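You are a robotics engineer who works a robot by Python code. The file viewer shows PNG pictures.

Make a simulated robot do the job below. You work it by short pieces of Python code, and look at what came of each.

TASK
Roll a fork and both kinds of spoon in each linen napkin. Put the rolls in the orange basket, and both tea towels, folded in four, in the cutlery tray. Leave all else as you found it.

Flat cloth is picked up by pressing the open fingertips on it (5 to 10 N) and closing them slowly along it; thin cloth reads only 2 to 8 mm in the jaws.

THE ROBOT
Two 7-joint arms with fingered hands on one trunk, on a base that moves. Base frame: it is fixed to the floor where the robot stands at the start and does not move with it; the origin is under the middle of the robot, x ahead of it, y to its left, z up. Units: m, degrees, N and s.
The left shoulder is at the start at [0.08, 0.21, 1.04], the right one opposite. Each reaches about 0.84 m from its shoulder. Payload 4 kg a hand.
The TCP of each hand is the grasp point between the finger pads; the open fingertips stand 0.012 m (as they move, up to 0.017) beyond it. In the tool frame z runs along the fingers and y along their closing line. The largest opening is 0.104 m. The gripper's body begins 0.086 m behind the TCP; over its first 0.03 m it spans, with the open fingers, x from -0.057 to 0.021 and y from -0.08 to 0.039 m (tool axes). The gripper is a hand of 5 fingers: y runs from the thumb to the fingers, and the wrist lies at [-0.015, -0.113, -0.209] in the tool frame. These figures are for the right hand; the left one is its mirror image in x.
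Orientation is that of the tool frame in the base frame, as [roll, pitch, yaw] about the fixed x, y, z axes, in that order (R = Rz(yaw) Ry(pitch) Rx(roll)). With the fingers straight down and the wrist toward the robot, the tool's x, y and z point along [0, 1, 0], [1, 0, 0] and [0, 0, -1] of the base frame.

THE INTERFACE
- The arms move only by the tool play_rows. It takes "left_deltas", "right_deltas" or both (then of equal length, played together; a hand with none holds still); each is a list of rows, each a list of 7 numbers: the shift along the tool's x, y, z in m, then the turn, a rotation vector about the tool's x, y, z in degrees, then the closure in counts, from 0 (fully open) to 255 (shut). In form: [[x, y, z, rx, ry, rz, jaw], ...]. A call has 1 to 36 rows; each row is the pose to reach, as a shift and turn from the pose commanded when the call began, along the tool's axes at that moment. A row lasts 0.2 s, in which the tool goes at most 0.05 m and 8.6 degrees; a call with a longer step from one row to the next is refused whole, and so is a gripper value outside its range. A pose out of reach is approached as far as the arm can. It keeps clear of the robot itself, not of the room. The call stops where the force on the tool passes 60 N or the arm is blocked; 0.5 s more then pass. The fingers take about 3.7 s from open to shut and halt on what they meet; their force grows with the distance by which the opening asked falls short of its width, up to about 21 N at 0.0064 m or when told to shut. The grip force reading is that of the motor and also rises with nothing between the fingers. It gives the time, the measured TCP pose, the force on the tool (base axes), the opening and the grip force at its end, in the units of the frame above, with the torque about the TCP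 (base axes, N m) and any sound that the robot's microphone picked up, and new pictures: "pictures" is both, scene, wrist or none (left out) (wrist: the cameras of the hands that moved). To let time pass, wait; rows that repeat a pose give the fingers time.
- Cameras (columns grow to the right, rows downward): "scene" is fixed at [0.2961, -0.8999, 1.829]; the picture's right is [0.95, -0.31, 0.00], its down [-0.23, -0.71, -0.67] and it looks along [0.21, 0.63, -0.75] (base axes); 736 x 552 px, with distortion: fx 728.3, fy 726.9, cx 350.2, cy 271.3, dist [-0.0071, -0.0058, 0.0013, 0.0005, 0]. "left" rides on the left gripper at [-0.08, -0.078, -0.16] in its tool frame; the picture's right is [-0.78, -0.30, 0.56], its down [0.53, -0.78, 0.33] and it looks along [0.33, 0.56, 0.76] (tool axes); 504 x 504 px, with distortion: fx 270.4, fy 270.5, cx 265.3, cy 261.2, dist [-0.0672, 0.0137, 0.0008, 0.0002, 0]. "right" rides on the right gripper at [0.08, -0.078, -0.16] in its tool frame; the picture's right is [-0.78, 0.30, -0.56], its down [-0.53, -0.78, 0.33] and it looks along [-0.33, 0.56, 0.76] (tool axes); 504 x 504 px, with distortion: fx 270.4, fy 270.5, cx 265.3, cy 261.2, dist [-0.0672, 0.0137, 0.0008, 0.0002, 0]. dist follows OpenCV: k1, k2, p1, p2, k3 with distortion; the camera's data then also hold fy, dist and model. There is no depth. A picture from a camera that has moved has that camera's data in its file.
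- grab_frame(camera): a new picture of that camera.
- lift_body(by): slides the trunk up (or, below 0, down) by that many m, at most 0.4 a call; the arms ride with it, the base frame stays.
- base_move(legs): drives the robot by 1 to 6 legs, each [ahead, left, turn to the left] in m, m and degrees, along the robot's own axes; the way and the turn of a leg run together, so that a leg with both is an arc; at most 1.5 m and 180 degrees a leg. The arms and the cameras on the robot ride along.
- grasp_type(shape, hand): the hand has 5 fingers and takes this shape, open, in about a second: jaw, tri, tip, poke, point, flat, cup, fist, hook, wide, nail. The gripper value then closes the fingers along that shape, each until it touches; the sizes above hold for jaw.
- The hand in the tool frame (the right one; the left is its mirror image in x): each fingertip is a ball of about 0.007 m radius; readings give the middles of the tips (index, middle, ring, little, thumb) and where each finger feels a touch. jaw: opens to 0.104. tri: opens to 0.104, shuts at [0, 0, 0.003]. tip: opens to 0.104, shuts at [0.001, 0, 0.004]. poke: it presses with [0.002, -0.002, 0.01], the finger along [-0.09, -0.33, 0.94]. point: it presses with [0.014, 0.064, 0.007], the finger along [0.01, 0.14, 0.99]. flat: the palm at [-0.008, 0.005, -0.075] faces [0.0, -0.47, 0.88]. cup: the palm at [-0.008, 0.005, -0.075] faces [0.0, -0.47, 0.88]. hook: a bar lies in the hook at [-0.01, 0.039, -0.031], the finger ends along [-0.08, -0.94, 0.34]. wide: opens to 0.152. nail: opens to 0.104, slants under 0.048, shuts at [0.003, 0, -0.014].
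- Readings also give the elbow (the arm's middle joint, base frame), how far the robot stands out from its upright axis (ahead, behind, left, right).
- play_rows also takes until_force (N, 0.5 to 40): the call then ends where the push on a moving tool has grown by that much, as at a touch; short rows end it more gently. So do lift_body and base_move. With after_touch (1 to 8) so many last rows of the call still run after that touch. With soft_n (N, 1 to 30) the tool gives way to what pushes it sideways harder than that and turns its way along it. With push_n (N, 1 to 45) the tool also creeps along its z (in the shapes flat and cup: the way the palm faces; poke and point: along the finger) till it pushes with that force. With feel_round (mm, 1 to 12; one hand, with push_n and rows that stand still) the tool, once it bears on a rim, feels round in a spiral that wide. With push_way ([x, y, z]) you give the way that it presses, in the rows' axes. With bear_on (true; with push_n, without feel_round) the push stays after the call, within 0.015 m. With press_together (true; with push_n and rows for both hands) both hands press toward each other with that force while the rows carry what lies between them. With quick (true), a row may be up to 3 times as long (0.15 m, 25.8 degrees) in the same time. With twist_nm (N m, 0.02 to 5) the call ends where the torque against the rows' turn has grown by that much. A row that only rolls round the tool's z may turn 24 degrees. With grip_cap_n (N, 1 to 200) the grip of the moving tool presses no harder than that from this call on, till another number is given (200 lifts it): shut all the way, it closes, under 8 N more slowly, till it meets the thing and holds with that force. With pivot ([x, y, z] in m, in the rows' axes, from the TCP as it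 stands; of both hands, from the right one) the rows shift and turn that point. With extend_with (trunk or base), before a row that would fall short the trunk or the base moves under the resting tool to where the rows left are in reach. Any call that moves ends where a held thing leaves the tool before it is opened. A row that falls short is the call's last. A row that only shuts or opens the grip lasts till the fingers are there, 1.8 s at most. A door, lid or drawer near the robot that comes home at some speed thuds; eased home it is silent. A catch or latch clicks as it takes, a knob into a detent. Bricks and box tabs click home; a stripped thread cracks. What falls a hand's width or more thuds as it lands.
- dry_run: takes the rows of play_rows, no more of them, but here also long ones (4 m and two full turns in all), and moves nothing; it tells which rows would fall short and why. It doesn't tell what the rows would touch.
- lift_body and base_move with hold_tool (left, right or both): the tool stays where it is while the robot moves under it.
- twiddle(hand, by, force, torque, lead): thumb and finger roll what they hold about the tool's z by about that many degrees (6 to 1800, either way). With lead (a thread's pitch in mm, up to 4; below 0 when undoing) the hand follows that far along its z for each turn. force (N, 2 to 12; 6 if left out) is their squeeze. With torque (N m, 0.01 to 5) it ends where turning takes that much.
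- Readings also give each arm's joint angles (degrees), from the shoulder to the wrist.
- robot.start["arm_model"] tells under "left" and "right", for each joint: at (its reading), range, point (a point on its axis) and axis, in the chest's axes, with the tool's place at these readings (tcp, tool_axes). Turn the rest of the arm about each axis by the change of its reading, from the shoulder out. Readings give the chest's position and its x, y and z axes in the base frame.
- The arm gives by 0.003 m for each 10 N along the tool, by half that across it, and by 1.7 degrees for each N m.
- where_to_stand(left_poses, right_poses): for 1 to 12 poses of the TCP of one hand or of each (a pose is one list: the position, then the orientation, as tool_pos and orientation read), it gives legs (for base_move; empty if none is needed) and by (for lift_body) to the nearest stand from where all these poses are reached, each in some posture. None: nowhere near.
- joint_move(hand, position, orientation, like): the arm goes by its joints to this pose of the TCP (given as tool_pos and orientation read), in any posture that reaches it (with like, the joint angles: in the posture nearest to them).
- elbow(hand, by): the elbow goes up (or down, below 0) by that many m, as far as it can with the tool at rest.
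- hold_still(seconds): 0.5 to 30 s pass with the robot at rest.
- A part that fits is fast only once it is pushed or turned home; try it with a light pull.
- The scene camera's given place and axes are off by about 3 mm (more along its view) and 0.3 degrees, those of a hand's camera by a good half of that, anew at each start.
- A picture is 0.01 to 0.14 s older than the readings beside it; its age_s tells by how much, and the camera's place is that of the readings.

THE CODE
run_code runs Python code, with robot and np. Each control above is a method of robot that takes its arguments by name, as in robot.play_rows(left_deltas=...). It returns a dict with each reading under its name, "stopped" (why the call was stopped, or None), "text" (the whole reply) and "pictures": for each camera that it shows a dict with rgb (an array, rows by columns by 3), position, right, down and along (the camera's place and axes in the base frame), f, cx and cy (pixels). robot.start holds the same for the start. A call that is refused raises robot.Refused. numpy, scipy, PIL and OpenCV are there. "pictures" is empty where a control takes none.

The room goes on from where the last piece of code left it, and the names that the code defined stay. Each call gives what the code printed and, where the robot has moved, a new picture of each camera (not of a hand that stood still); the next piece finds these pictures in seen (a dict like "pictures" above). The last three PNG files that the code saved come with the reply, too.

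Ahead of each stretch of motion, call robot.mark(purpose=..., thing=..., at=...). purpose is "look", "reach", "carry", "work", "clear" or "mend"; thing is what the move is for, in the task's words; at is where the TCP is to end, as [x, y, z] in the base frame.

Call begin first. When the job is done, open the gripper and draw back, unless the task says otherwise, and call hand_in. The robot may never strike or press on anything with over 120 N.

Request:
begin()

```text
The code runs in /workdir/runs/start0.
t: 0.0
left_tool_pos: [0.5688, 0.1002, 0.9839]
left_orientation: [-180.0, -0.1, 90.0]
left_contact_force: [0.0, 0.0, 0.0]
left_moment: [0.0, 0.0, 0.0]
left_grip_width: 0.1036
left_grip_force: 0.0
left_shape: jaw
left_fingertips: [[-0.0059, 0.0581, 0.0025], [0.011, 0.0583, 0.0046], [0.0288, 0.06, -0.0002], [0.0429, 0.0574, -0.0187], [0.0001, -0.059, 0.0019]]
left_joint angles: [-46.7, 83.6, 47.6, 85.4, -58.8, -98.0, -23.3]
left_elbow: [0.273, -0.016, 0.993]
right_tool_pos: [0.44, -0.2735, 0.9725]
right_orientation: [-179.9, 0.0, 90.0]
right_contact_force: [0.0, 0.0, 0.0]
right_moment: [0.0, 0.0, 0.0]
right_grip_width: 0.1036
right_grip_force: 0.1
right_shape: jaw
right_fingertips: [[0.0062, 0.0576, 0.0033], [-0.0113, 0.0591, 0.0039], [-0.0279, 0.0589, 0.0001], [-0.0434, 0.0571, -0.0188], [-0.0003, -0.0594, 0.0015]]
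right_joint angles: [68.5, 89.5, -53.9, 114.0, 78.2, -96.2, 40.4]
right_elbow: [0.175, -0.495, 1.025]
trunk travel left (down, up): [-0.415, 0.425]
robot x, y, heading: [0.0025, -0.0019, 0.1]
stands out: [0.64, 0.27, 0.3, 0.57]
chest position: [0.0026, -0.0014, 1.0399]
chest axes: [[1.0, 0.0, -0.0025], [0.0, 1.0, 0.0014], [0.0025, -0.0014, 1.0]]
at 0 s; pictures: scene, right, left
```

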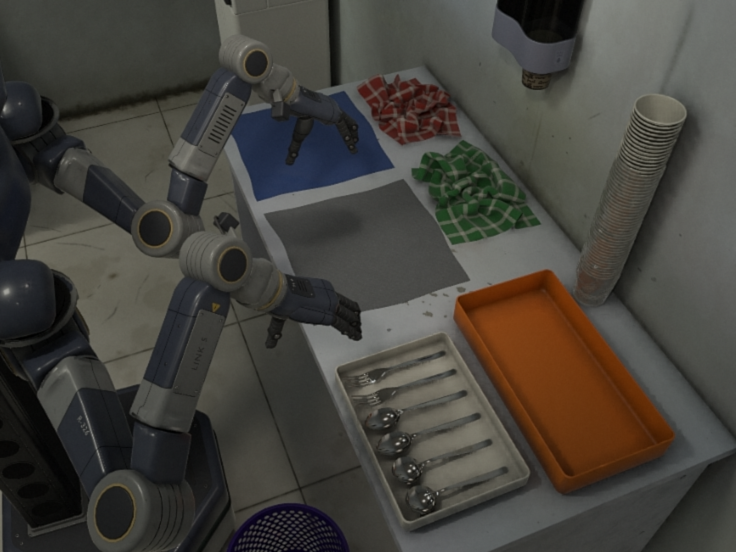

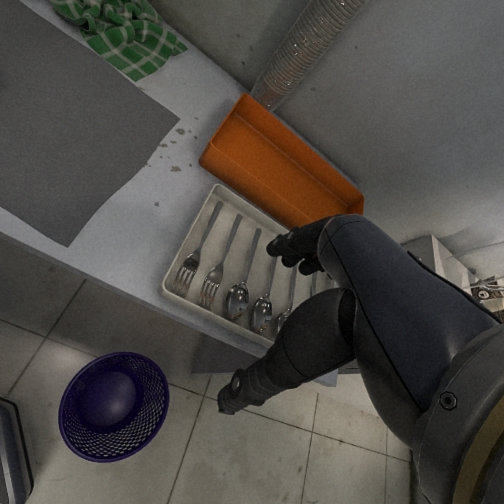

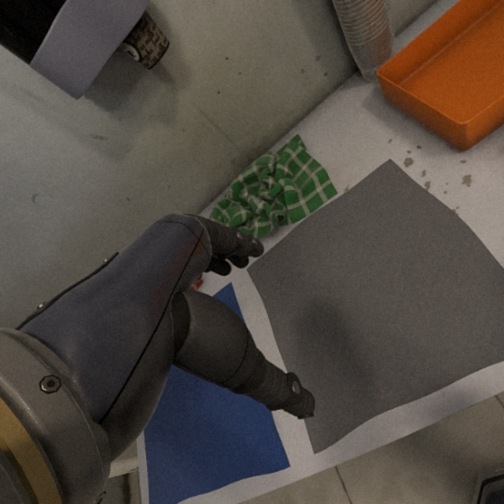

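```python
import numpy as np, cv2
from PIL import Image
print(robot.start.keys())
for k,v in robot.start['pictures'].items():
    print(k,{a:(b if a!='rgb' else b.shape) for a,b in v.items()})
print(robot.start['arm_model'])
P0=robot.start['pictures']
for k in P0:
    im=Image.fromarray(P0[k]['rgb']); im=im.resize((im.width*2,im.height*2),Image.LANCZOS); im.save(f'{k}0.png')
```

```text
dict_keys(['stopped', 'text', 't', 'left_tool_pos', 'left_orientation', 'left_contact_force', 'left_moment', 'left_grip_width', 'left_grip_force', 'left_shape', 'left_fingertips', 'left_joint angles', 'left_elbow', 'right_tool_pos', 'right_orientation', 'right_contact_force', 'right_moment', 'right_grip_width', 'right_grip_force', 'right_shape', 'right_fingertips', 'right_joint angles', 'right_elbow', 'trunk travel left (down, up)', 'robot x, y, heading', 'stands out', 'chest position', 'chest axes', 'pictures', 'arm_model'])
scene {'position': array([ 0.2961, -0.8999,  1.829 ]), 'right': array([ 0.9505, -0.3107,  0.    ]), 'down': array([-0.2319, -0.7094, -0.6656]), 'along': array([ 0.2068,  0.6327, -0.7463]), 'f': 728.3, 'cx': 350.2, 'cy': 271.3, 'fy': 726.9, 'dist': array([-0.0071, -0.0058,  0.0013,  0.0005,  0.    ]), 'model': 'radial', 'age_s': 0.111, 'rgb': (552, 736, 3)}
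right {'position': array([ 0.3614, -0.193 ,  1.1336]), 'right': array([ 0.2973, -0.7758,  0.5567]), 'down': array([-0.7772, -0.5353, -0.3309]), 'along': array([ 0.5546, -0.3342, -0.762 ]), 'f': 270.4, 'cx': 265.3, 'cy': 261.2, 'fy': 270.5, 'dist': array([-0.0672,  0.0137,  0.0008,  0.0002,  0.    ]), 'model': 'radial', 'age_s': 0.109, 'rgb': (504, 504, 3)}
left {'position': array([0.4915, 0.02  , 1.144 ]), 'right': array([-0.296 , -0.7756, -0.5576]), 'down': array([-0.7774,  0.5348, -0.3312]), 'along': array([ 0.555 ,  0.3354, -0.7612]), 'f': 270.4, 'cx': 265.3, 'cy': 261.2, 'fy': 270.5, 'dist': array([-0.0672,  0.0137,  0.0008,  0.0002,  0.    ]), 'model': 'radial', 'age_s': 0.079, 'rgb': (504, 504, 3)}
{'left': {'at': [-46.72, 83.61, 47.57, 85.39, -58.83, -97.98, -23.3], 'range': [[-107.0, 107.0], [-66.0, 124.0], [-147.0, 147.0], [2.0, 147.0], [-164.0, 164.0], [-115.0, 115.0], [-172.0, 172.0]], 'point': [[0.0772, 0.2116, 0.07], [0.0774, 0.2115, 0.0], [0.1387, 0.1463, -0.0098], [0.2701, -0.0147, -0.046], [0.3189, 0.0382, 0.0206], [0.4495, 0.1182, 0.1554], [0.4918, 0.1182, 0.0997]], 'axis': [[-0.0025, 0.0014, 1.0], [-0.7281, -0.6855, -0.0009], [-0.6815, 0.7237, 0.1086], [-0.4368, -0.5213, 0.7331], [-0.6401, -0.3925, -0.6605], [0.3148, -0.9182, 0.2406], [-0.6052, 0.0011, 0.796]], 'slides': [False, False, False, False, False, False, False], 'tcp': [0.5638, 0.1029, -0.0533], 'tool_axes': [[0.0, 1.0, -0.0014], [1.0, 0.0, 0.0043], [0.0043, -0.0014, -1.0]]}, 'right': {'at': [68.49, 89.46, -53.94, 114.03, 78.21, -96.21, 40.4], 'range': [[-107.0, 107.0], [-66.0, 124.0], [-147.0, 147.0], [2.0, 147.0], [-164.0, 164.0], [-115.0, 115.0], [-172.0, 172.0]], 'point': [[0.0772, -0.2084, 0.0706], [0.0774, -0.2085, 0.0006], [0.1104, -0.2923, -0.0001], [0.1723, -0.4935, -0.0134], [0.2111,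 -0.4169, 0.034], [0.3209, -0.2852, 0.1445], [0.3632, -0.2853, 0.0887]], 'axis': [[0.0025, -0.0014, -1.0], [-0.9304, -0.3666, -0.0018], [0.3666, -0.9303, -0.0072], [-0.5469, -0.2218, 0.8073], [0.5381, 0.6456, 0.5419], [0.5161, -0.7606, 0.3938], [0.6043, -0.0025, -0.7967]], 'slides': [False, False, False, False, False, False, False], 'tcp': [0.435, -0.2708, -0.0644], 'tool_axes': [[0.0003, 1.0, -0.0029], [1.0, -0.0003, 0.0032], [0.0032, -0.0029, -1.0]]}}
at 0 s; pictures: scene0.png, right0.png, left0.png
```

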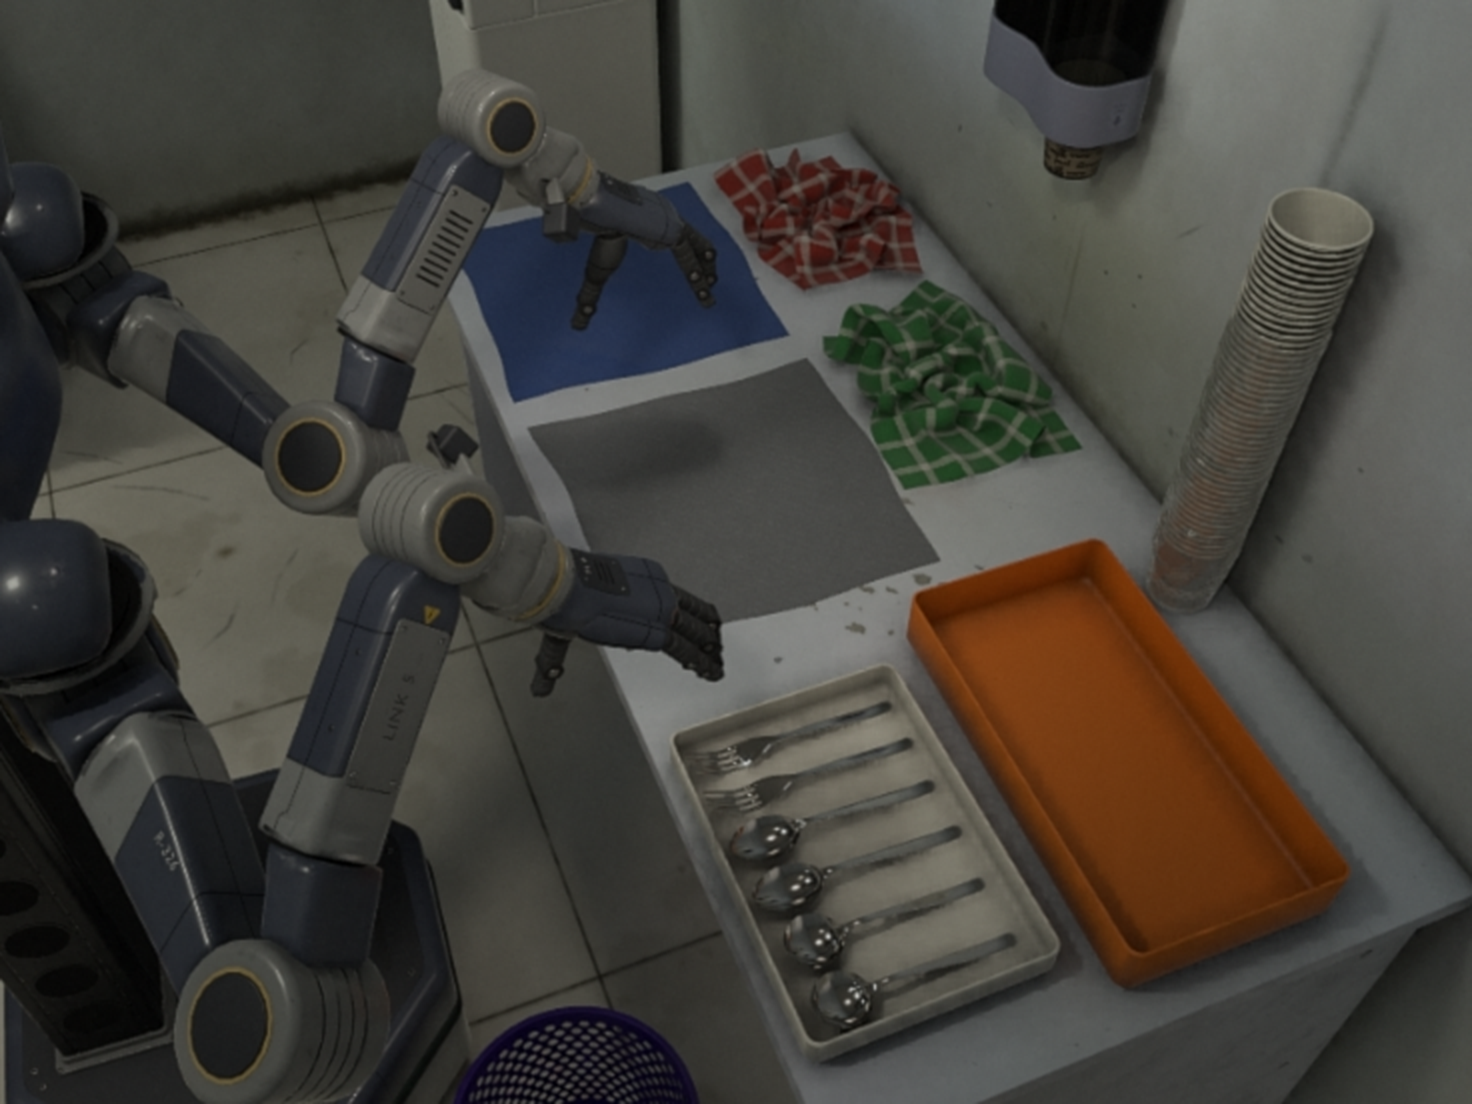

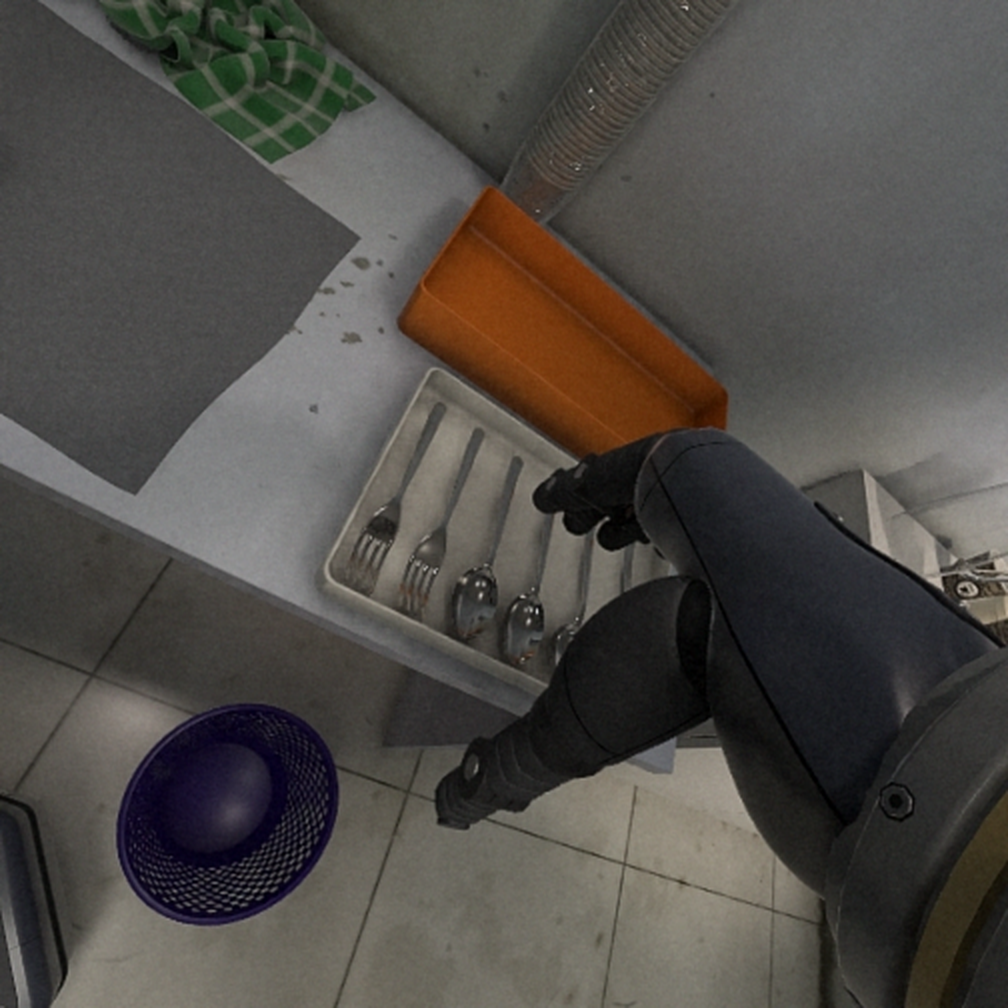

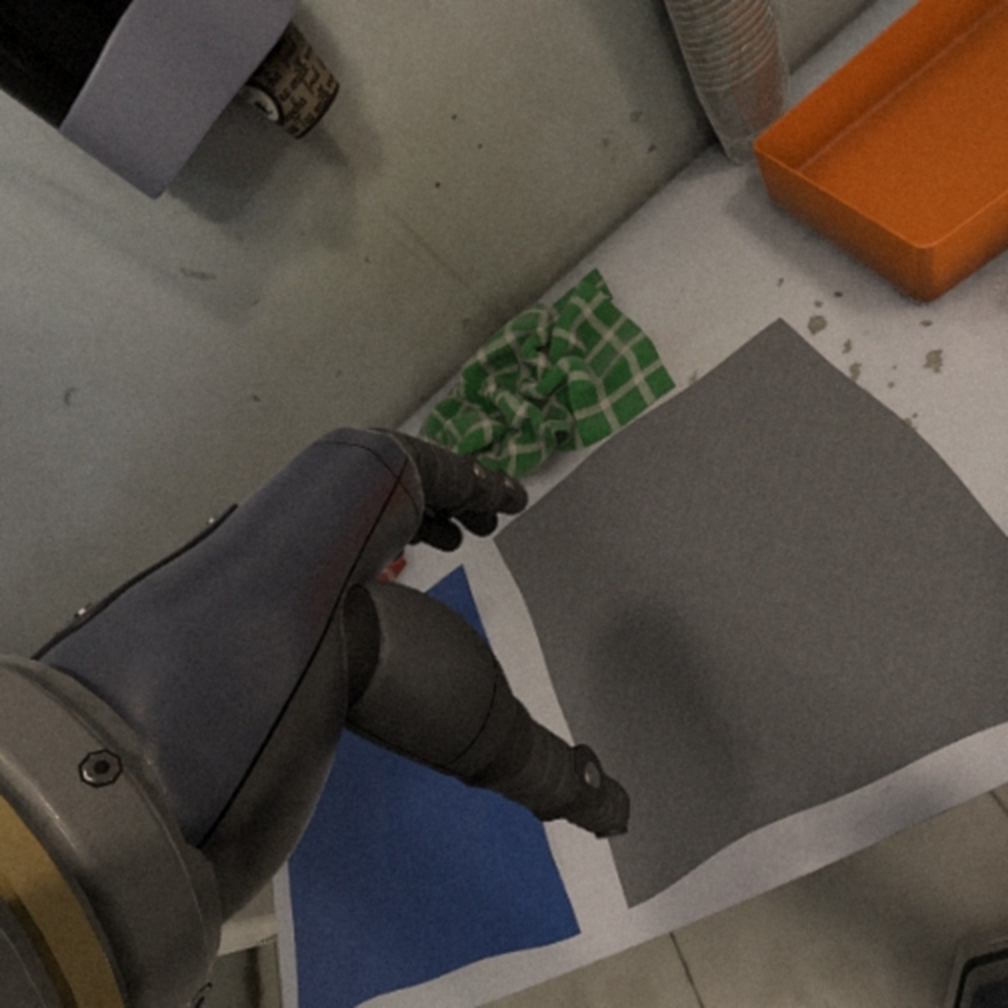

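```python
from scipy.spatial.transform import Rotation as Rot, Slerp
from PIL import ImageDraw
def Kof(c): return np.array([[c['f'],0,c['cx']],[0,c.get('fy',c['f']),c['cy']],[0,0,1.]])
def Rc(c): return np.array([c['right'],c['down'],c['along']])
def ray(c,u,v):
    p=cv2.undistortPointsIter(np.array([[[u,v]]],float),Kof(c),np.array(c['dist']),None,None,(3,50,1e-9))[0,0]
    d=Rc(c).T@np.array([p[0],p[1],1.]); return np.array(c['position']),d/np.linalg.norm(d)
def onz(c,u,v,z):
    o,d=ray(c,u,v); return o+d*(z-o[2])/d[2]
def tri(*obs):
    A=np.zeros((3,3));b=np.zeros(3);rs=[]
    for c,u,v in obs:
        o,d=ray(c,u,v);M=np.eye(3)-np.outer(d,d);A+=M;b+=M@o;rs.append((o,M))
    p=np.linalg.solve(A,b); return p.round(4),[round(float(np.linalg.norm(M@(p-o))),4) for o,M in rs]
def proj(c,P):
    P=np.atleast_2d(P).astype(float); q=(P-np.array(c['position']))@Rc(c).T
    z=np.where(q[:,2]>1e-3,q[:,2],np.nan)
    x=q[:,0]/z;y=q[:,1]/z;k1,k2,p1,p2,k3=c['dist'];r2=x*x+y*y
    f=1+k1*r2+k2*r2**2+k3*r2**3
    xd=x*f+2*p1*x*y+p2*(r2+2*x*x);yd=y*f+p1*(r2+2*y*y)+2*p2*x*y
    return np.stack([c['f']*xd+c['cx'],c.get('fy',c['f'])*yd+c['cy']],1)
def ortho(c,z,xr=(0.35,1.1),yr=(-0.75,0.75),s=1000,grid=0.05,gain=1.3,name=None):
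    # picture: up=+x, left=+y
    W=int(round((yr[1]-yr[0])*s));H=int(round((xr[1]-xr[0])*s))
    ys=yr[1]-(np.arange(W)+.5)/s;xs=xr[1]-(np.arange(H)+.5)/s
    Y,X=np.meshgrid(ys,xs);P=np.stack([X.ravel(),Y.ravel(),np.full(X.size,z)],1)
    uv=np.nan_to_num(proj(c,P),nan=-10).reshape(H,W,2).astype(np.float32)
    im=cv2.remap(c['rgb'],uv[...,0],uv[...,1],cv2.INTER_CUBIC)
    im=np.clip(im.astype(float)*gain,0,255).astype(np.uint8)
    I=Image.fromarray(im)
    if grid:
        d=ImageDraw.Draw(I,'RGBA')
        for x in np.arange(np.ceil(xr[0]/grid-1e-6)*grid,xr[1],grid):
            v=(xr[1]-x)*s;d.line([(0,v),(W,v)],fill=(255,255,0,60));d.text((2,v-11),f'{x:.2f}',fill=(255,255,0,255))
        for y in np.arange(np.ceil(yr[0]/grid-1e-6)*grid,yr[1],grid):
            u=(yr[1]-y)*s;d.line([(u,0),(u,H)],fill=(255,255,0,60));d.text((u+2,2),f'{y:.2f}',fill=(255,255,0,255))
    if name:I.save(name)
    return I
def crop(c,box,k=4,name='crop.png',gain=1.3,step=20):
    im=np.clip(c['rgb'].astype(float)*gain,0,255).astype(np.uint8)
    I=Image.fromarray(im).crop(box);I=I.resize((I.width*k,I.height*k),Image.BICUBIC)
    d=ImageDraw.Draw(I,'RGBA')
    if step:
        for u in range(-(-box[0]//step)*step,box[2],step):
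            x=(u-box[0]+.5)*k;d.line([(x,0),(x,8)],fill=(255,255,0,255));d.text((x+2,8),str(u),fill=(255,255,0,255))
        for v in range(-(-box[1]//step)*step,box[3],step):
            y=(v-box[1]+.5)*k;d.line([(0,y),(8,y)],fill=(255,255,0,255));d.text((10,y-5),str(v),fill=(255,255,0,255))
    if name:I.save(name)
    return I
S,Rr,L=P0['scene'],P0['right'],P0['left']
h=lambda c,u,v:(c,u/2-.25,v/2-.25)
print('grey far right',tri(h(S,940,560),h(Rr,360,238),h(L,781,318)))
print('grey far left',tri(h(S,808,359),h(L,495,540)))
print('grey near left',tri(h(S,528,428),h(L,630,908)))
print('blue near right',tri(h(S,514,401),h(L,580,932)))
print('blue far right',tri(h(S,790,335),h(L,463,565)))
print('stain',tri(h(S,922,579),h(Rr,361,263),h(L,817,324)))
print('stain2',tri(h(S,855,628),h(Rr,351,338),h(L,933,360)))
print('green corner',tri(h(S,905,488),h(Rr,271,163),h(L,676,387)))
print('green corner2',tri(h(S,1081,448),h(Rr,375,98),h(L,597,268)))
print('basket rim near left',tri(h(S,917,596),h(Rr,424,285),h(L,922,246)))
print('basket rim far left',tri(h(S,1098,541),h(Rr,490,187),h(L,756,148)))
print('basket rim far right',tri(h(S,1347,872),h(Rr,726,392)))
print('tray rim near left',tri(h(S,673,738),h(Rr,326,568)))
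print('tray rim far left',tri(h(S,889,666),h(Rr,434,369)))
print('fork end',tri(h(S,889,706),h(Rr,440,405)))
print('fork2 end',tri(h(S,911,743),h(Rr,479,430)))
print('spoon end',tri(h(S,933,786),h(Rr,517,458)))
print('cup disp',tri(h(S,1070,175),h(L,320,115)))
```

```text
grey far right (array([ 0.8071, -0.0852,  0.7505]), [0.0052, 0.0046, 0.0008])
grey far left (array([0.7938, 0.2417, 0.7456]), [0.0034, 0.0034])
grey near left (array([0.4678, 0.221 , 0.759 ]), [0.0018, 0.0018])
blue near right (array([0.4634, 0.2609, 0.764 ]), [0.0009, 0.0009])
blue far right (array([0.7888, 0.2851, 0.7476]), [0.0029, 0.0029])
stain (array([ 0.781 , -0.1013,  0.7499]), [0.0048, 0.0045, 0.0005])
stain2 (array([ 0.697 , -0.1372,  0.751 ]), [0.0037, 0.0044, 0.0009])
green corner (array([0.8139, 0.0152, 0.7495]), [0.006, 0.005, 0.0017])
green corner2 (array([1.0133, 0.0108, 0.7505]), [0.0058, 0.0055, 0.0007])
basket rim near left (array([ 0.7423, -0.1619,  0.8085]), [0.0044, 0.0043, 0.0013])
basket rim far left (array([ 0.9315, -0.1523,  0.8066]), [0.0051, 0.0039, 0.0017])
basket rim far right (array([ 0.947 , -0.5229,  0.8098]), [0.0041, 0.0041])
tray rim near left (array([ 0.4922, -0.2213,  0.7856]), [0.0006, 0.0006])
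tray rim far left (array([ 0.6964, -0.2094,  0.7833]), [0.0041, 0.0041])
fork end (array([ 0.6894, -0.2326,  0.7572]), [0.0034, 0.0034])
fork2 end (array([ 0.6924, -0.2748,  0.7572]), [0.0031, 0.0031])
spoon end (array([ 0.6932, -0.3203,  0.7558]), [0.003, 0.003])
cup disp (array([0.9917, 0.1082, 1.0378]), [0.0015, 0.0015])
at 0 s; pictures: none, as the robot has not moved
```

```python
from scipy.optimize import least_squares
obs=[
 (1,[h(S,940,560),h(Rr,360,238),h(L,781,318)]),
 (1,[h(S,808,359),h(L,495,540)]),(1,[h(S,528,428),h(L,630,908)]),(1,[h(S,514,401),h(L,580,932)]),(1,[h(S,790,335),h(L,463,565)]),
 (1,[h(S,922,579),h(Rr,361,263),h(L,817,324)]),(1,[h(S,855,628),h(Rr,351,338),h(L,933,360)]),(1,[h(S,778,660),h(Rr,314,409)]),
 (1,[h(S,905,488),h(Rr,271,163),h(L,676,387)]),(0,[h(S,1081,448),h(Rr,375,98),h(L,597,268)]),
 (0,[h(S,917,596),h(Rr,424,285),h(L,922,246)]),(0,[h(S,1098,541),h(Rr,490,187),h(L,756,148)]),(0,[h(S,1347,872),h(Rr,726,392)]),
 (0,[h(S,889,706),h(Rr,440,405)]),(0,[h(S,911,743),h(Rr,479,430)]),(0,[h(S,933,786),h(Rr,517,458)]),
]
def adj(c,p):
    c2=dict(c);R=Rot.from_rotvec(p[3:6]).as_matrix();c2['position']=np.array(c['position'])+p[:3]
    for k in('right','down','along'):c2[k]=R@np.array(c[k])
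    return c2
X0=np.array([tri(*o)[0] for f,o in obs])
def res(p):
    cs={id(S):adj(S,p[:6]),id(Rr):adj(Rr,p[6:12]),id(L):adj(L,p[12:18])};zt=p[18];X=p[19:].reshape(-1,3);r=[]
    for (f,o),x in zip(obs,X):
        for c,u,v in o:r+=list((proj(cs[id(c)],x)[0]-[u,v])/0.7)
        if f:r.append((x[2]-zt)/0.001)
    r+=list(p[:3]/.003)+list(p[3:6]/np.radians(.3))
    for i in(6,12):r+=list(p[i:i+3]/.002)+list(p[i+3:i+6]/np.radians(.2))
    return np.array(r)
s=least_squares(res,np.r_[np.zeros(18),.75,X0.ravel()],x_scale=.001)
print(s.x[:19].round(4),s.cost);print(s.x[19:].reshape(-1,3).round(4))
SADJ=s.x[:6].copy()
def sc(c): return adj(c,SADJ)
ortho(sc(S),0.751,name='o.png',yr=(-0.7,0.75),gain=1.5)
```

```text
[ 1.300e-03 -1.000e-03 -4.000e-04 -2.000e-03  3.900e-03  7.000e-04
 -6.000e-04  1.200e-03  1.000e-03  2.900e-03 -2.200e-03  4.000e-04
  1.000e-04 -8.000e-04 -9.000e-04 -6.000e-04 -3.000e-04 -1.600e-03
  7.497e-01] 7.58972682089448
[[ 0.8057 -0.086   0.75  ]
 [ 0.7883  0.2347  0.7494]
 [ 0.4664  0.2249  0.7496]
 [ 0.4622  0.2689  0.7497]
 [ 0.7844  0.2789  0.7496]
 [ 0.7795 -0.102   0.7498]
 [ 0.6965 -0.1377  0.7498]
 [ 0.6135 -0.1503  0.7497]
 [ 0.8117  0.0139  0.7499]
 [ 1.009   0.0088  0.7524]
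 [ 0.7413 -0.1623  0.8077]
 [ 0.9291 -0.153   0.8068]
 [ 0.9467 -0.5233  0.8079]
 [ 0.6895 -0.2323  0.7538]
 [ 0.6925 -0.2747  0.7537]
 [ 0.6934 -0.3204  0.7523]]
at 0 s; pictures: o.png
```

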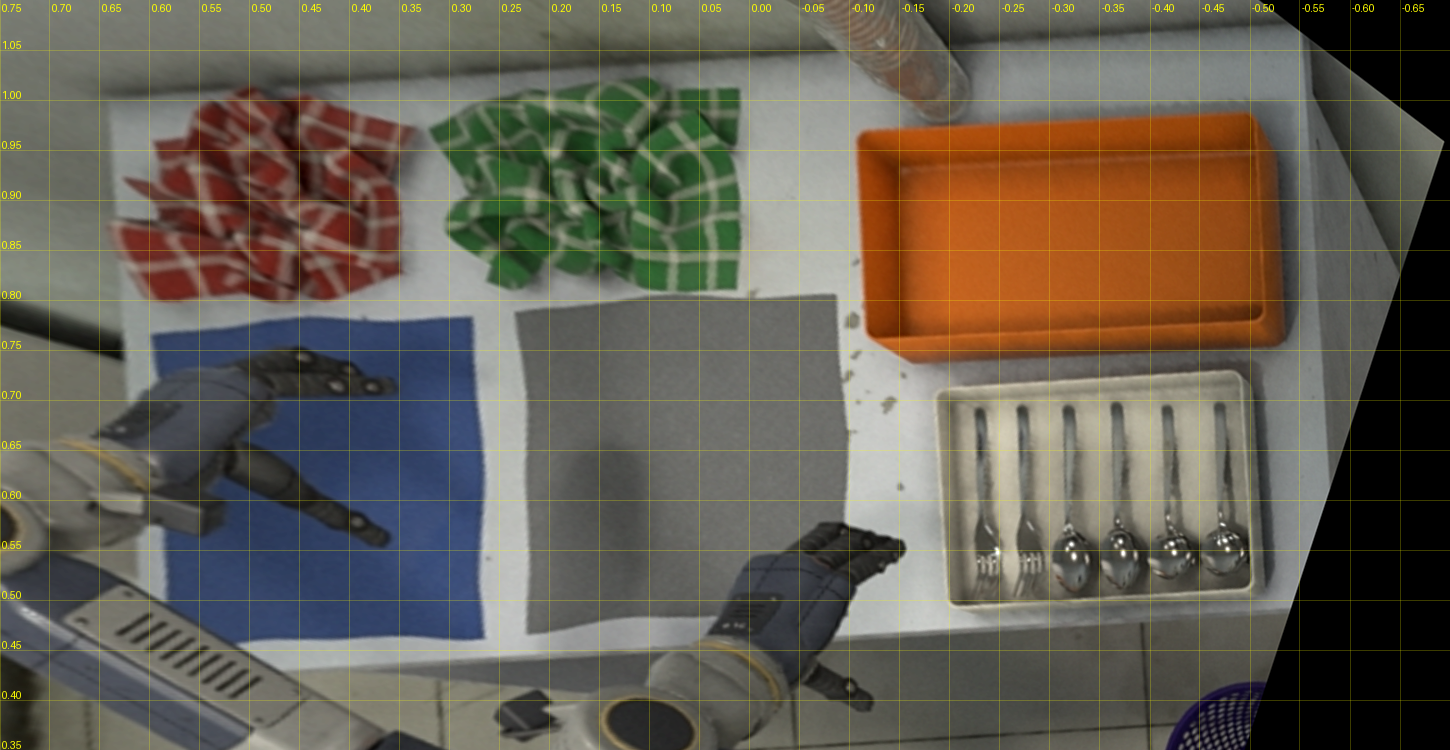

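```python
crop(S,(330,320,540,540),k=5,name='c1.png',gain=1.5)
crop(S,(350,60,550,260),k=5,name='c2.png',gain=1.7)
crop(Rr,(150,170,330,350),k=6,name='c3.png',gain=1.4)
print('bin',tri(h(S,580,1008),h(Rr,250,705)))
```

```text
bin (array([ 0.4073, -0.2601,  0.418 ]), [0.0323, 0.0323])
at 0 s; pictures: c1.png, c2.png, c3.png
```

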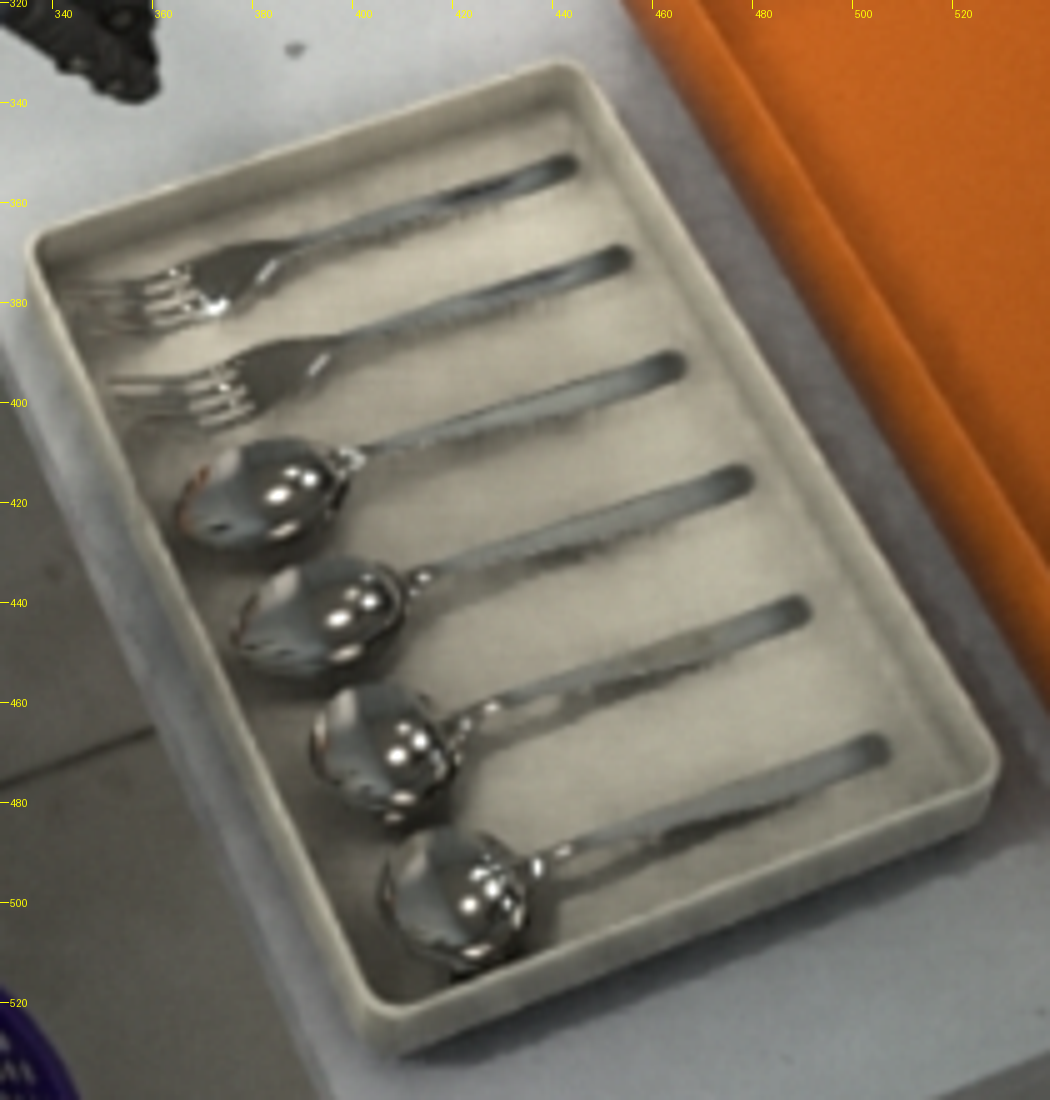

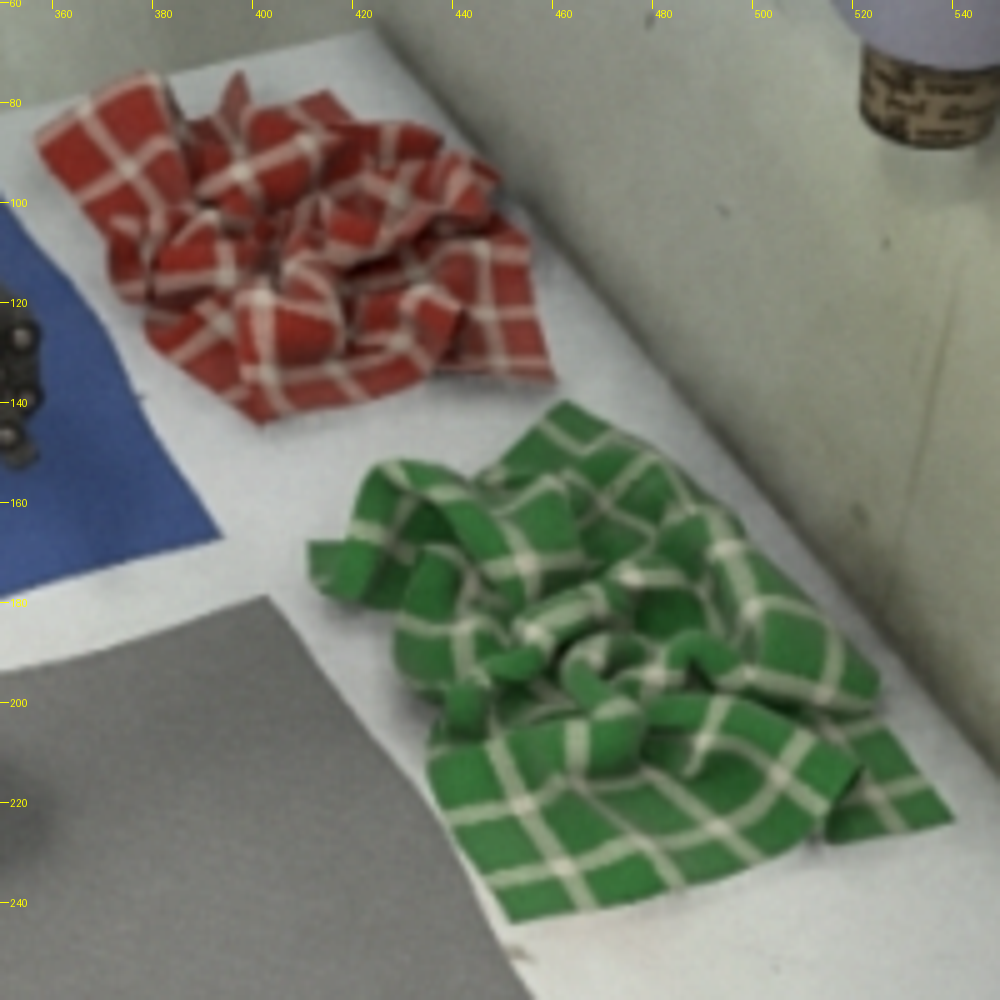

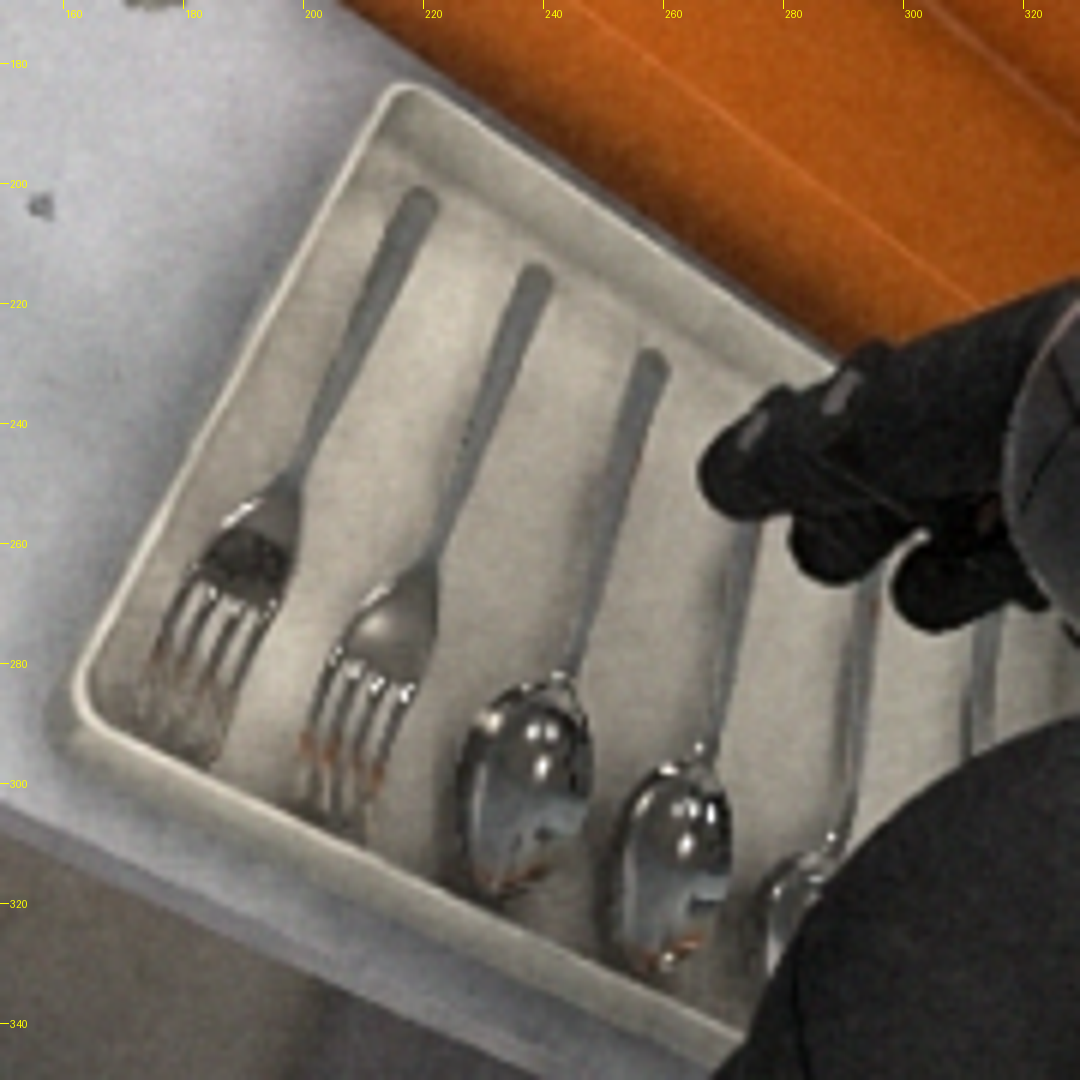

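```python
Sa=adj(S,s.x[:6]);Ra=adj(Rr,s.x[6:12]);La=adj(L,s.x[12:18])
s1=lambda u,v:(Sa,330+u/5-.5,320+v/5-.5)
r1=lambda u,v:(Ra,150+u/6-.5,170+v/6-.5)
for n,a,b in [('f1 end',(568,166),(421,198)),('f2 end',(620,257),(538,277)),('s1 end',(675,366),(653,362)),
 ('f1 neck',(290,250),(291,480)),('f2 neck',(340,345),(427,560)),('s1 neck',(352,458),(568,678)),('s2 neck',(422,578),(707,748)),('s1 tip',(182,522),(495,892)),('s2 tip',(236,642),(655,968)),('r1 neck',(490,708),(835,838))]:
    print(n,tri(s1(*a),r1(*b)))
# bin rim : fit circle
from scipy.optimize import least_squares as lsq
rp=[(250,705),(320,740),(338,790),(300,875),(210,924),(140,890),(118,825),(160,740)]
sp=[(580,1008),(500,1035),(460,1090),(650,1025),(695,1080)]
def rs(p):
    r=[]
    for c,pp in((Ra,rp),(Sa,sp)):
        for u,v in pp:r.append(np.linalg.norm(onz(c,u/2,v/2,p[2])[:2]-p[:2])-p[3])
    return r
print('bin',lsq(rs,[.4,-.35,.3,.12]).x.round(3))
AM=robot.start['arm_model']
def fk(hand,q,full=False):
    m=AM[hand];R=np.eye(3);t=np.zeros(3);pts=[];axs=[]
    for i in range(7):
        a=np.array(m['axis'][i]);a/=np.linalg.norm(a);p=np.array(m['point'][i])
        pts.append(R@p+t);axs.append(R@a)
        Ri=Rot.from_rotvec(a*np.radians(q[i]-m['at'][i])).as_matrix()
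        t=R@(p-Ri@p)+t;R=R@Ri
    T=R@np.array(m['tool_axes']).T;p=R@np.array(m['tcp'])+t
    return (p,T,np.array(pts),np.array(axs)) if full else (p,T)
for hd in('left','right'):
    p,T,pts,axs=fk(hd,AM[hd]['at'],True);print(hd,p,T.round(2),[np.linalg.norm(pts[i]-pts[j]).round(3) for i,j in((1,3),(3,5),(5,6))])
    print((T.T@(pts-p).T).T.round(3)[4:],(T.T@axs.T).T.round(2)[4:])
```

```text
f1 end (array([ 0.6872, -0.2323,  0.7554]), [0.0006, 0.0006])
f2 end (array([ 0.6887, -0.2747,  0.7562]), [0.0003, 0.0003])
s1 end (array([ 0.6896, -0.3206,  0.7545]), [0.0005, 0.0005])
f1 neck (array([ 0.5779, -0.2398,  0.762 ]), [0.0001, 0.0001])
f2 neck (array([ 0.5805, -0.2816,  0.7616]), [0.0006, 0.0006])
s1 neck (array([ 0.5672, -0.3288,  0.7707]), [0.0002, 0.0002])
s2 neck (array([ 0.5735, -0.3765,  0.7685]), [0.0, 0.0])
s1 tip (array([ 0.5056, -0.3333,  0.7689]), [0.0005, 0.0005])
s2 tip (array([ 0.5075, -0.3812,  0.7724]), [0.0003, 0.0003])
r1 neck (array([ 0.5748, -0.4265,  0.7673]), [0.0027, 0.0027])
bin [ 0.34  -0.321  0.252  0.134]
left [ 0.5638  0.1029 -0.0533] [[ 0.  1.  0.]
 [ 1.  0. -0.]
 [-0.  0. -1.]] [np.float64(0.301), np.float64(0.301), np.float64(0.07)]
[[-0.065 -0.245 -0.075]
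 [ 0.015 -0.113 -0.209]
 [ 0.015 -0.071 -0.153]] [[-0.39 -0.64  0.66]
 [-0.92  0.32 -0.24]
 [-0.   -0.6  -0.8 ]]
right [ 0.435  -0.2708 -0.0644] [[ 0.  1.  0.]
 [ 1. -0. -0.]
 [-0.  0. -1.]] [np.float64(0.301), np.float64(0.301), np.float64(0.07)]
[[-0.146 -0.224 -0.099]
 [-0.015 -0.113 -0.209]
 [-0.015 -0.071 -0.153]] [[ 0.64  0.54 -0.54]
 [-0.76  0.52 -0.39]
 [-0.    0.6   0.8 ]]
at 0 s; pictures: none, as the robot has not moved
```

```python
a=ortho(Sa,0.25,xr=(-0.4,0.6),yr=(-0.6,0.6),s=600,grid=0.1,gain=2)
b=ortho(Ra,0.25,xr=(-0.4,0.6),yr=(-0.6,0.6),s=600,grid=0.1,gain=2)
c=ortho(La,0.25,xr=(-0.4,0.6),yr=(-0.6,0.6),s=600,grid=0.1,gain=2)
I=Image.new('RGB',(a.width*2,a.height*2));I.paste(a,(0,0));I.paste(b,(a.width,0));I.paste(c,(0,a.height));I.save('floor.png')
```

```text
at 0 s; pictures: floor.png
```

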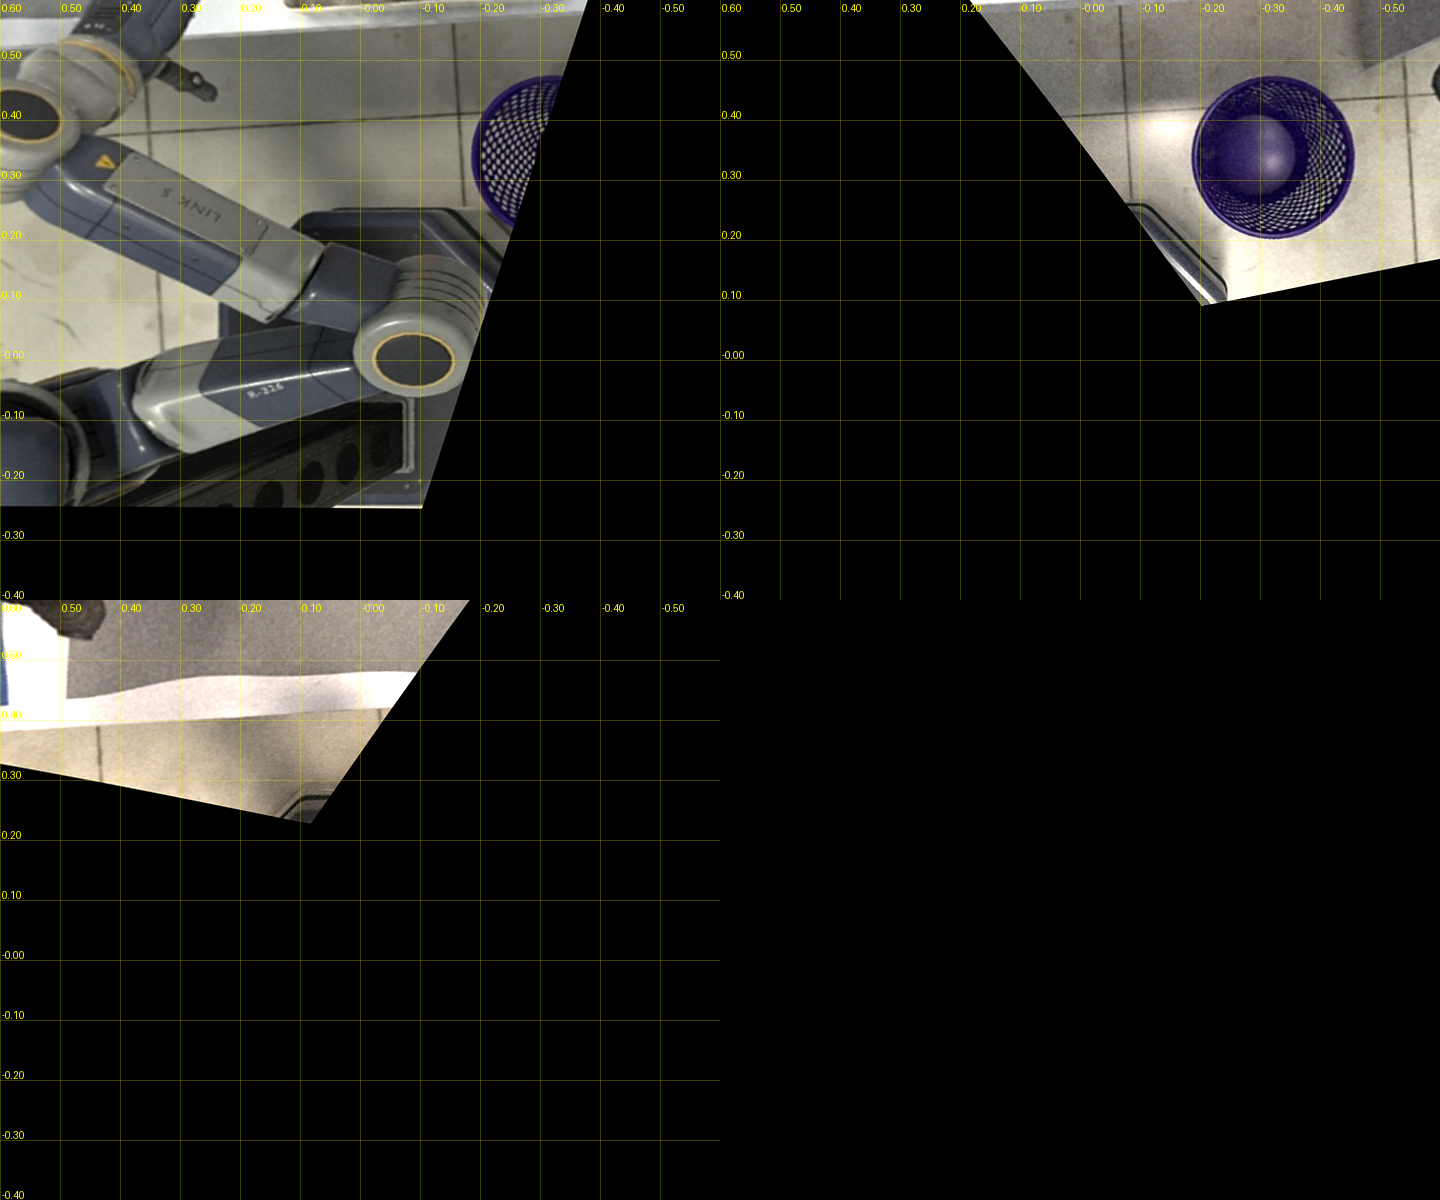

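```python
ST=dict(robot.start)
def Rof(o): return Rot.from_euler('xyz',o,degrees=True)
def ori(yaw=93,fwd=0,side=0):
    # fingers down; fwd>0: fingers point toward tool +y (away from the thumb); side: turn about the closing line
    return Rot.from_euler('xyz',[180,0,yaw],degrees=True)*Rot.from_euler('x',-fwd,degrees=True)*Rot.from_euler('y',side,degrees=True)
def eul(R): return R.as_euler('xyz',degrees=True)
def ik(hand,p,R,chest,q0=None,tries=1):
    m=AM[hand];lo,hi=np.array(m['range']).T;best=None
    for t in range(tries):
        q=np.array(q0 if (q0 is not None and t==0) else (m['at'] if t==0 else lo+(hi-lo)*np.random.rand(7)),float)
        for it in range(150):
            pp,T,pts,axs=fk(hand,q,True)
            e=np.r_[np.array(p)-chest-pp,0.3*Rot.from_matrix(R.as_matrix()@T.T).as_rotvec()]
            J=np.vstack([np.cross(axs,pp-pts).T,0.3*axs.T])
            Ji=J.T@np.linalg.inv(J@J.T+1e-4*np.eye(6))
            u=(q-(lo+hi)/2)/((hi-lo)/2)
            dq=Ji@e+(np.eye(7)-Ji@J)@(-0.15*u**5)*(it<120)
            dq*=min(1,0.3/(np.abs(dq).max()+1e-9));q=np.clip(q+np.degrees(dq),lo,hi)
        err=np.linalg.norm(e);mg=np.minimum(q-lo,hi-q).min()
        sc_=(err>0.002)*1000+err*1000-mg
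        if best is None or sc_<best[0]:best=(sc_,q,err,mg,pts[3]+chest)
    return best[1:]
tests=[('right',(0.6,-0.24,.765),ori(184)),('right',(0.6,-0.475,.765),ori(184)),('right',(0.56,0.07,.77),ori(93)),
('right',(0.49,-0.04,.76),ori(93)),('right',(0.78,-0.04,.76),ori(93)),('right',(0.41,-0.04,.78),ori(93)),('right',(0.58,-0.04,.95),ori(93)),
('left',(0.41,0.18,.78),ori(93)),('right',(0.84,-0.34,.78),ori(93)),('right',(0.84,-0.34,.78),ori(93,20)),('right',(0.56,0.07,.77),ori(93,45)),('right',(0.6,0.07,.80),ori(93,-40))]
for chest in([0.1,0.07,1.04],[0.1,0.07,1.14],[0.1,0.07,1.22]):
    print(chest)
    for hd,p,R in tests:
        q,err,mg,el=ik(hd,p,R,np.array(chest));print('  ',hd,p,q.round(0),round(err,3),round(mg),el.round(2))
```

```text
[0.1, 0.07, 1.04]
   right (0.6, -0.24, 0.765) [ 55.  74. -78.  60. 107. -93. -89.] 0.0 22 [ 0.32 -0.39  0.95]
   right (0.6, -0.475, 0.765) [  31.   92.  -61.    2.   81. -110. -153.] 0.236 0 [ 0.43 -0.31  1.04]
   right (0.56, 0.07, 0.77) [ 19.  78. -95. 105.  41. -85.  86.] 0.0 30 [ 0.45 -0.25  0.98]
   right (0.49, -0.04, 0.76) [  46.   74. -103.  128.   33.  -84.   83.] 0.0 19 [ 0.36 -0.36  0.96]
   right (0.78, -0.04, 0.76) [ 19.  69. -70.  59.  41. -65.  36.] 0.0 50 [ 0.43 -0.25  0.93]
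   right (0.41, -0.04, 0.78) [  40.   84. -109.  143.   35.  -92.  104.] 0.0 4 [ 0.4  -0.34  1.02]
   right (0.58, -0.04, 0.95) [ 40. 101. -71. 107.  72. -89.  64.] 0.0 23 [ 0.39 -0.34  1.09]
   left (0.41, 0.18, 0.78) [-103.  101.  114.  142.  -44.  -40.  -57.] 0.0 4 [0.09 0.   1.11]
   right (0.84, -0.34, 0.78) [ 25.  82. -50.   8.  65. -54. -27.] 0.0 6 [ 0.44 -0.28  0.99]
   right (0.84, -0.34, 0.78) [ 42.  65. -53.  42.  64. -38. -20.] 0.0 40 [ 0.37 -0.33  0.91]
   right (0.56, 0.07, 0.77) [  46.   21. -112.  110.  -57.  -70.   76.] 0.0 35 [ 0.25 -0.23  0.76]
   right (0.6, 0.07, 0.8) [  6.  88. -88.  56.  90. -92.  48.] 0.0 23 [ 0.47 -0.19  1.03]
[0.1, 0.07, 1.14]
   right (0.6, -0.24, 0.765) [ 53.  63. -77.  52.  98. -88. -99.] 0.0 27 [ 0.32 -0.36  1.  ]
   right (0.6, -0.475, 0.765) [  28.   84.  -60.    2.   83. -102. -159.] 0.292 0 [ 0.43 -0.29  1.1 ]
   right (0.56, 0.07, 0.77) [ 22.  45. -87.  97.  11. -83.  68.] 0.0 32 [ 0.37 -0.24  0.93]
   right (0.49, -0.04, 0.76) [  61.   45. -115.  118.    6.  -77.   65.] 0.0 29 [ 0.27 -0.34  0.93]
   right (0.78, -0.04, 0.76) [ 16.  59. -68.  51.  33. -54.  34.] 0.0 49 [ 0.42 -0.23  0.98]
   right (0.41, -0.04, 0.78) [  57.   56. -131.  132.    2.  -86.   88.] 0.0 15 [ 0.31 -0.36  0.99]
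   right (0.58, -0.04, 0.95) [ 41.  88. -85. 112.  56. -82.  69.] 0.0 33 [ 0.39 -0.35  1.13]
   left (0.41, 0.18, 0.78) [-95.  88. 140. 131.  -6. -38. -78.] 0.0 7 [ 0.14 -0.02  1.14]
   right (0.84, -0.34, 0.78) [ 16.  81. -43.   2.  74. -40. -47.] 0.016 0 [ 0.44 -0.26  1.05]
   right (0.84, -0.34, 0.78) [ 36.  59. -48.  28.  74. -28. -41.] 0.0 26 [ 0.37 -0.3   0.98]
   right (0.56, 0.07, 0.77) [  46.   24. -121.   93.  -64.  -70.   98.] 0.0 26 [ 0.26 -0.25  0.87]
   right (0.6, 0.07, 0.8) [  4.  75. -87.  52.  78. -86.  45.] 0.0 29 [ 0.46 -0.18  1.06]
[0.1, 0.07, 1.22]
   right (0.6, -0.24, 0.765) [  46.   55.  -71.   39.   90.  -85. -109.] 0.0 30 [ 0.33 -0.33  1.04]
   right (0.6, -0.475, 0.765) [  25.   79.  -60.    2.   86.  -96. -166.] 0.361 0 [ 0.44 -0.28  1.15]
   right (0.56, 0.07, 0.77) [ 21.  24. -76.  87.  -6. -71.  56.] 0.0 44 [ 0.28 -0.2   0.95]
   right (0.49, -0.04, 0.76) [  64.   42. -126.  106.   -2.  -65.   72.] 0.0 21 [ 0.26 -0.33  1.01]
   right (0.78, -0.04, 0.76) [ 10.  54. -66.  37.  30. -41.  33.] 0.0 35 [ 0.41 -0.2   1.04]
   right (0.41, -0.04, 0.78) [  59.   52. -142.  119.   -8.  -75.   95.] 0.0 5 [ 0.3  -0.36  1.05]
   right (0.58, -0.04, 0.95) [ 42.  73. -93. 111.  39. -79.  68.] 0.0 36 [ 0.38 -0.35  1.13]
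   left (0.41, 0.18, 0.78) [-96.  73. 147. 118.   7. -36. -79.] 0.004 0 [ 0.14 -0.01  1.15]
   right (0.84, -0.34, 0.78) [ 15.  76. -39.   2.  80. -34. -57.] 0.229 0 [ 0.45 -0.22  1.13]
   right (0.84, -0.34, 0.78) [ 25.  64.  -7.   2.  83. -24. -91.] 0.072 0 [ 0.42 -0.25  1.07]
   right (0.56, 0.07, 0.77) [  44.   19. -120.   75.  -74.  -66.  112.] 0.0 27 [ 0.24 -0.22  0.94]
   right (0.6, 0.07, 0.8) [  0.  64. -80.  43.  67. -80.  40.] 0.0 35 [ 0.45 -0.16  1.09]
at 0 s; pictures: none, as the robot has not moved
```

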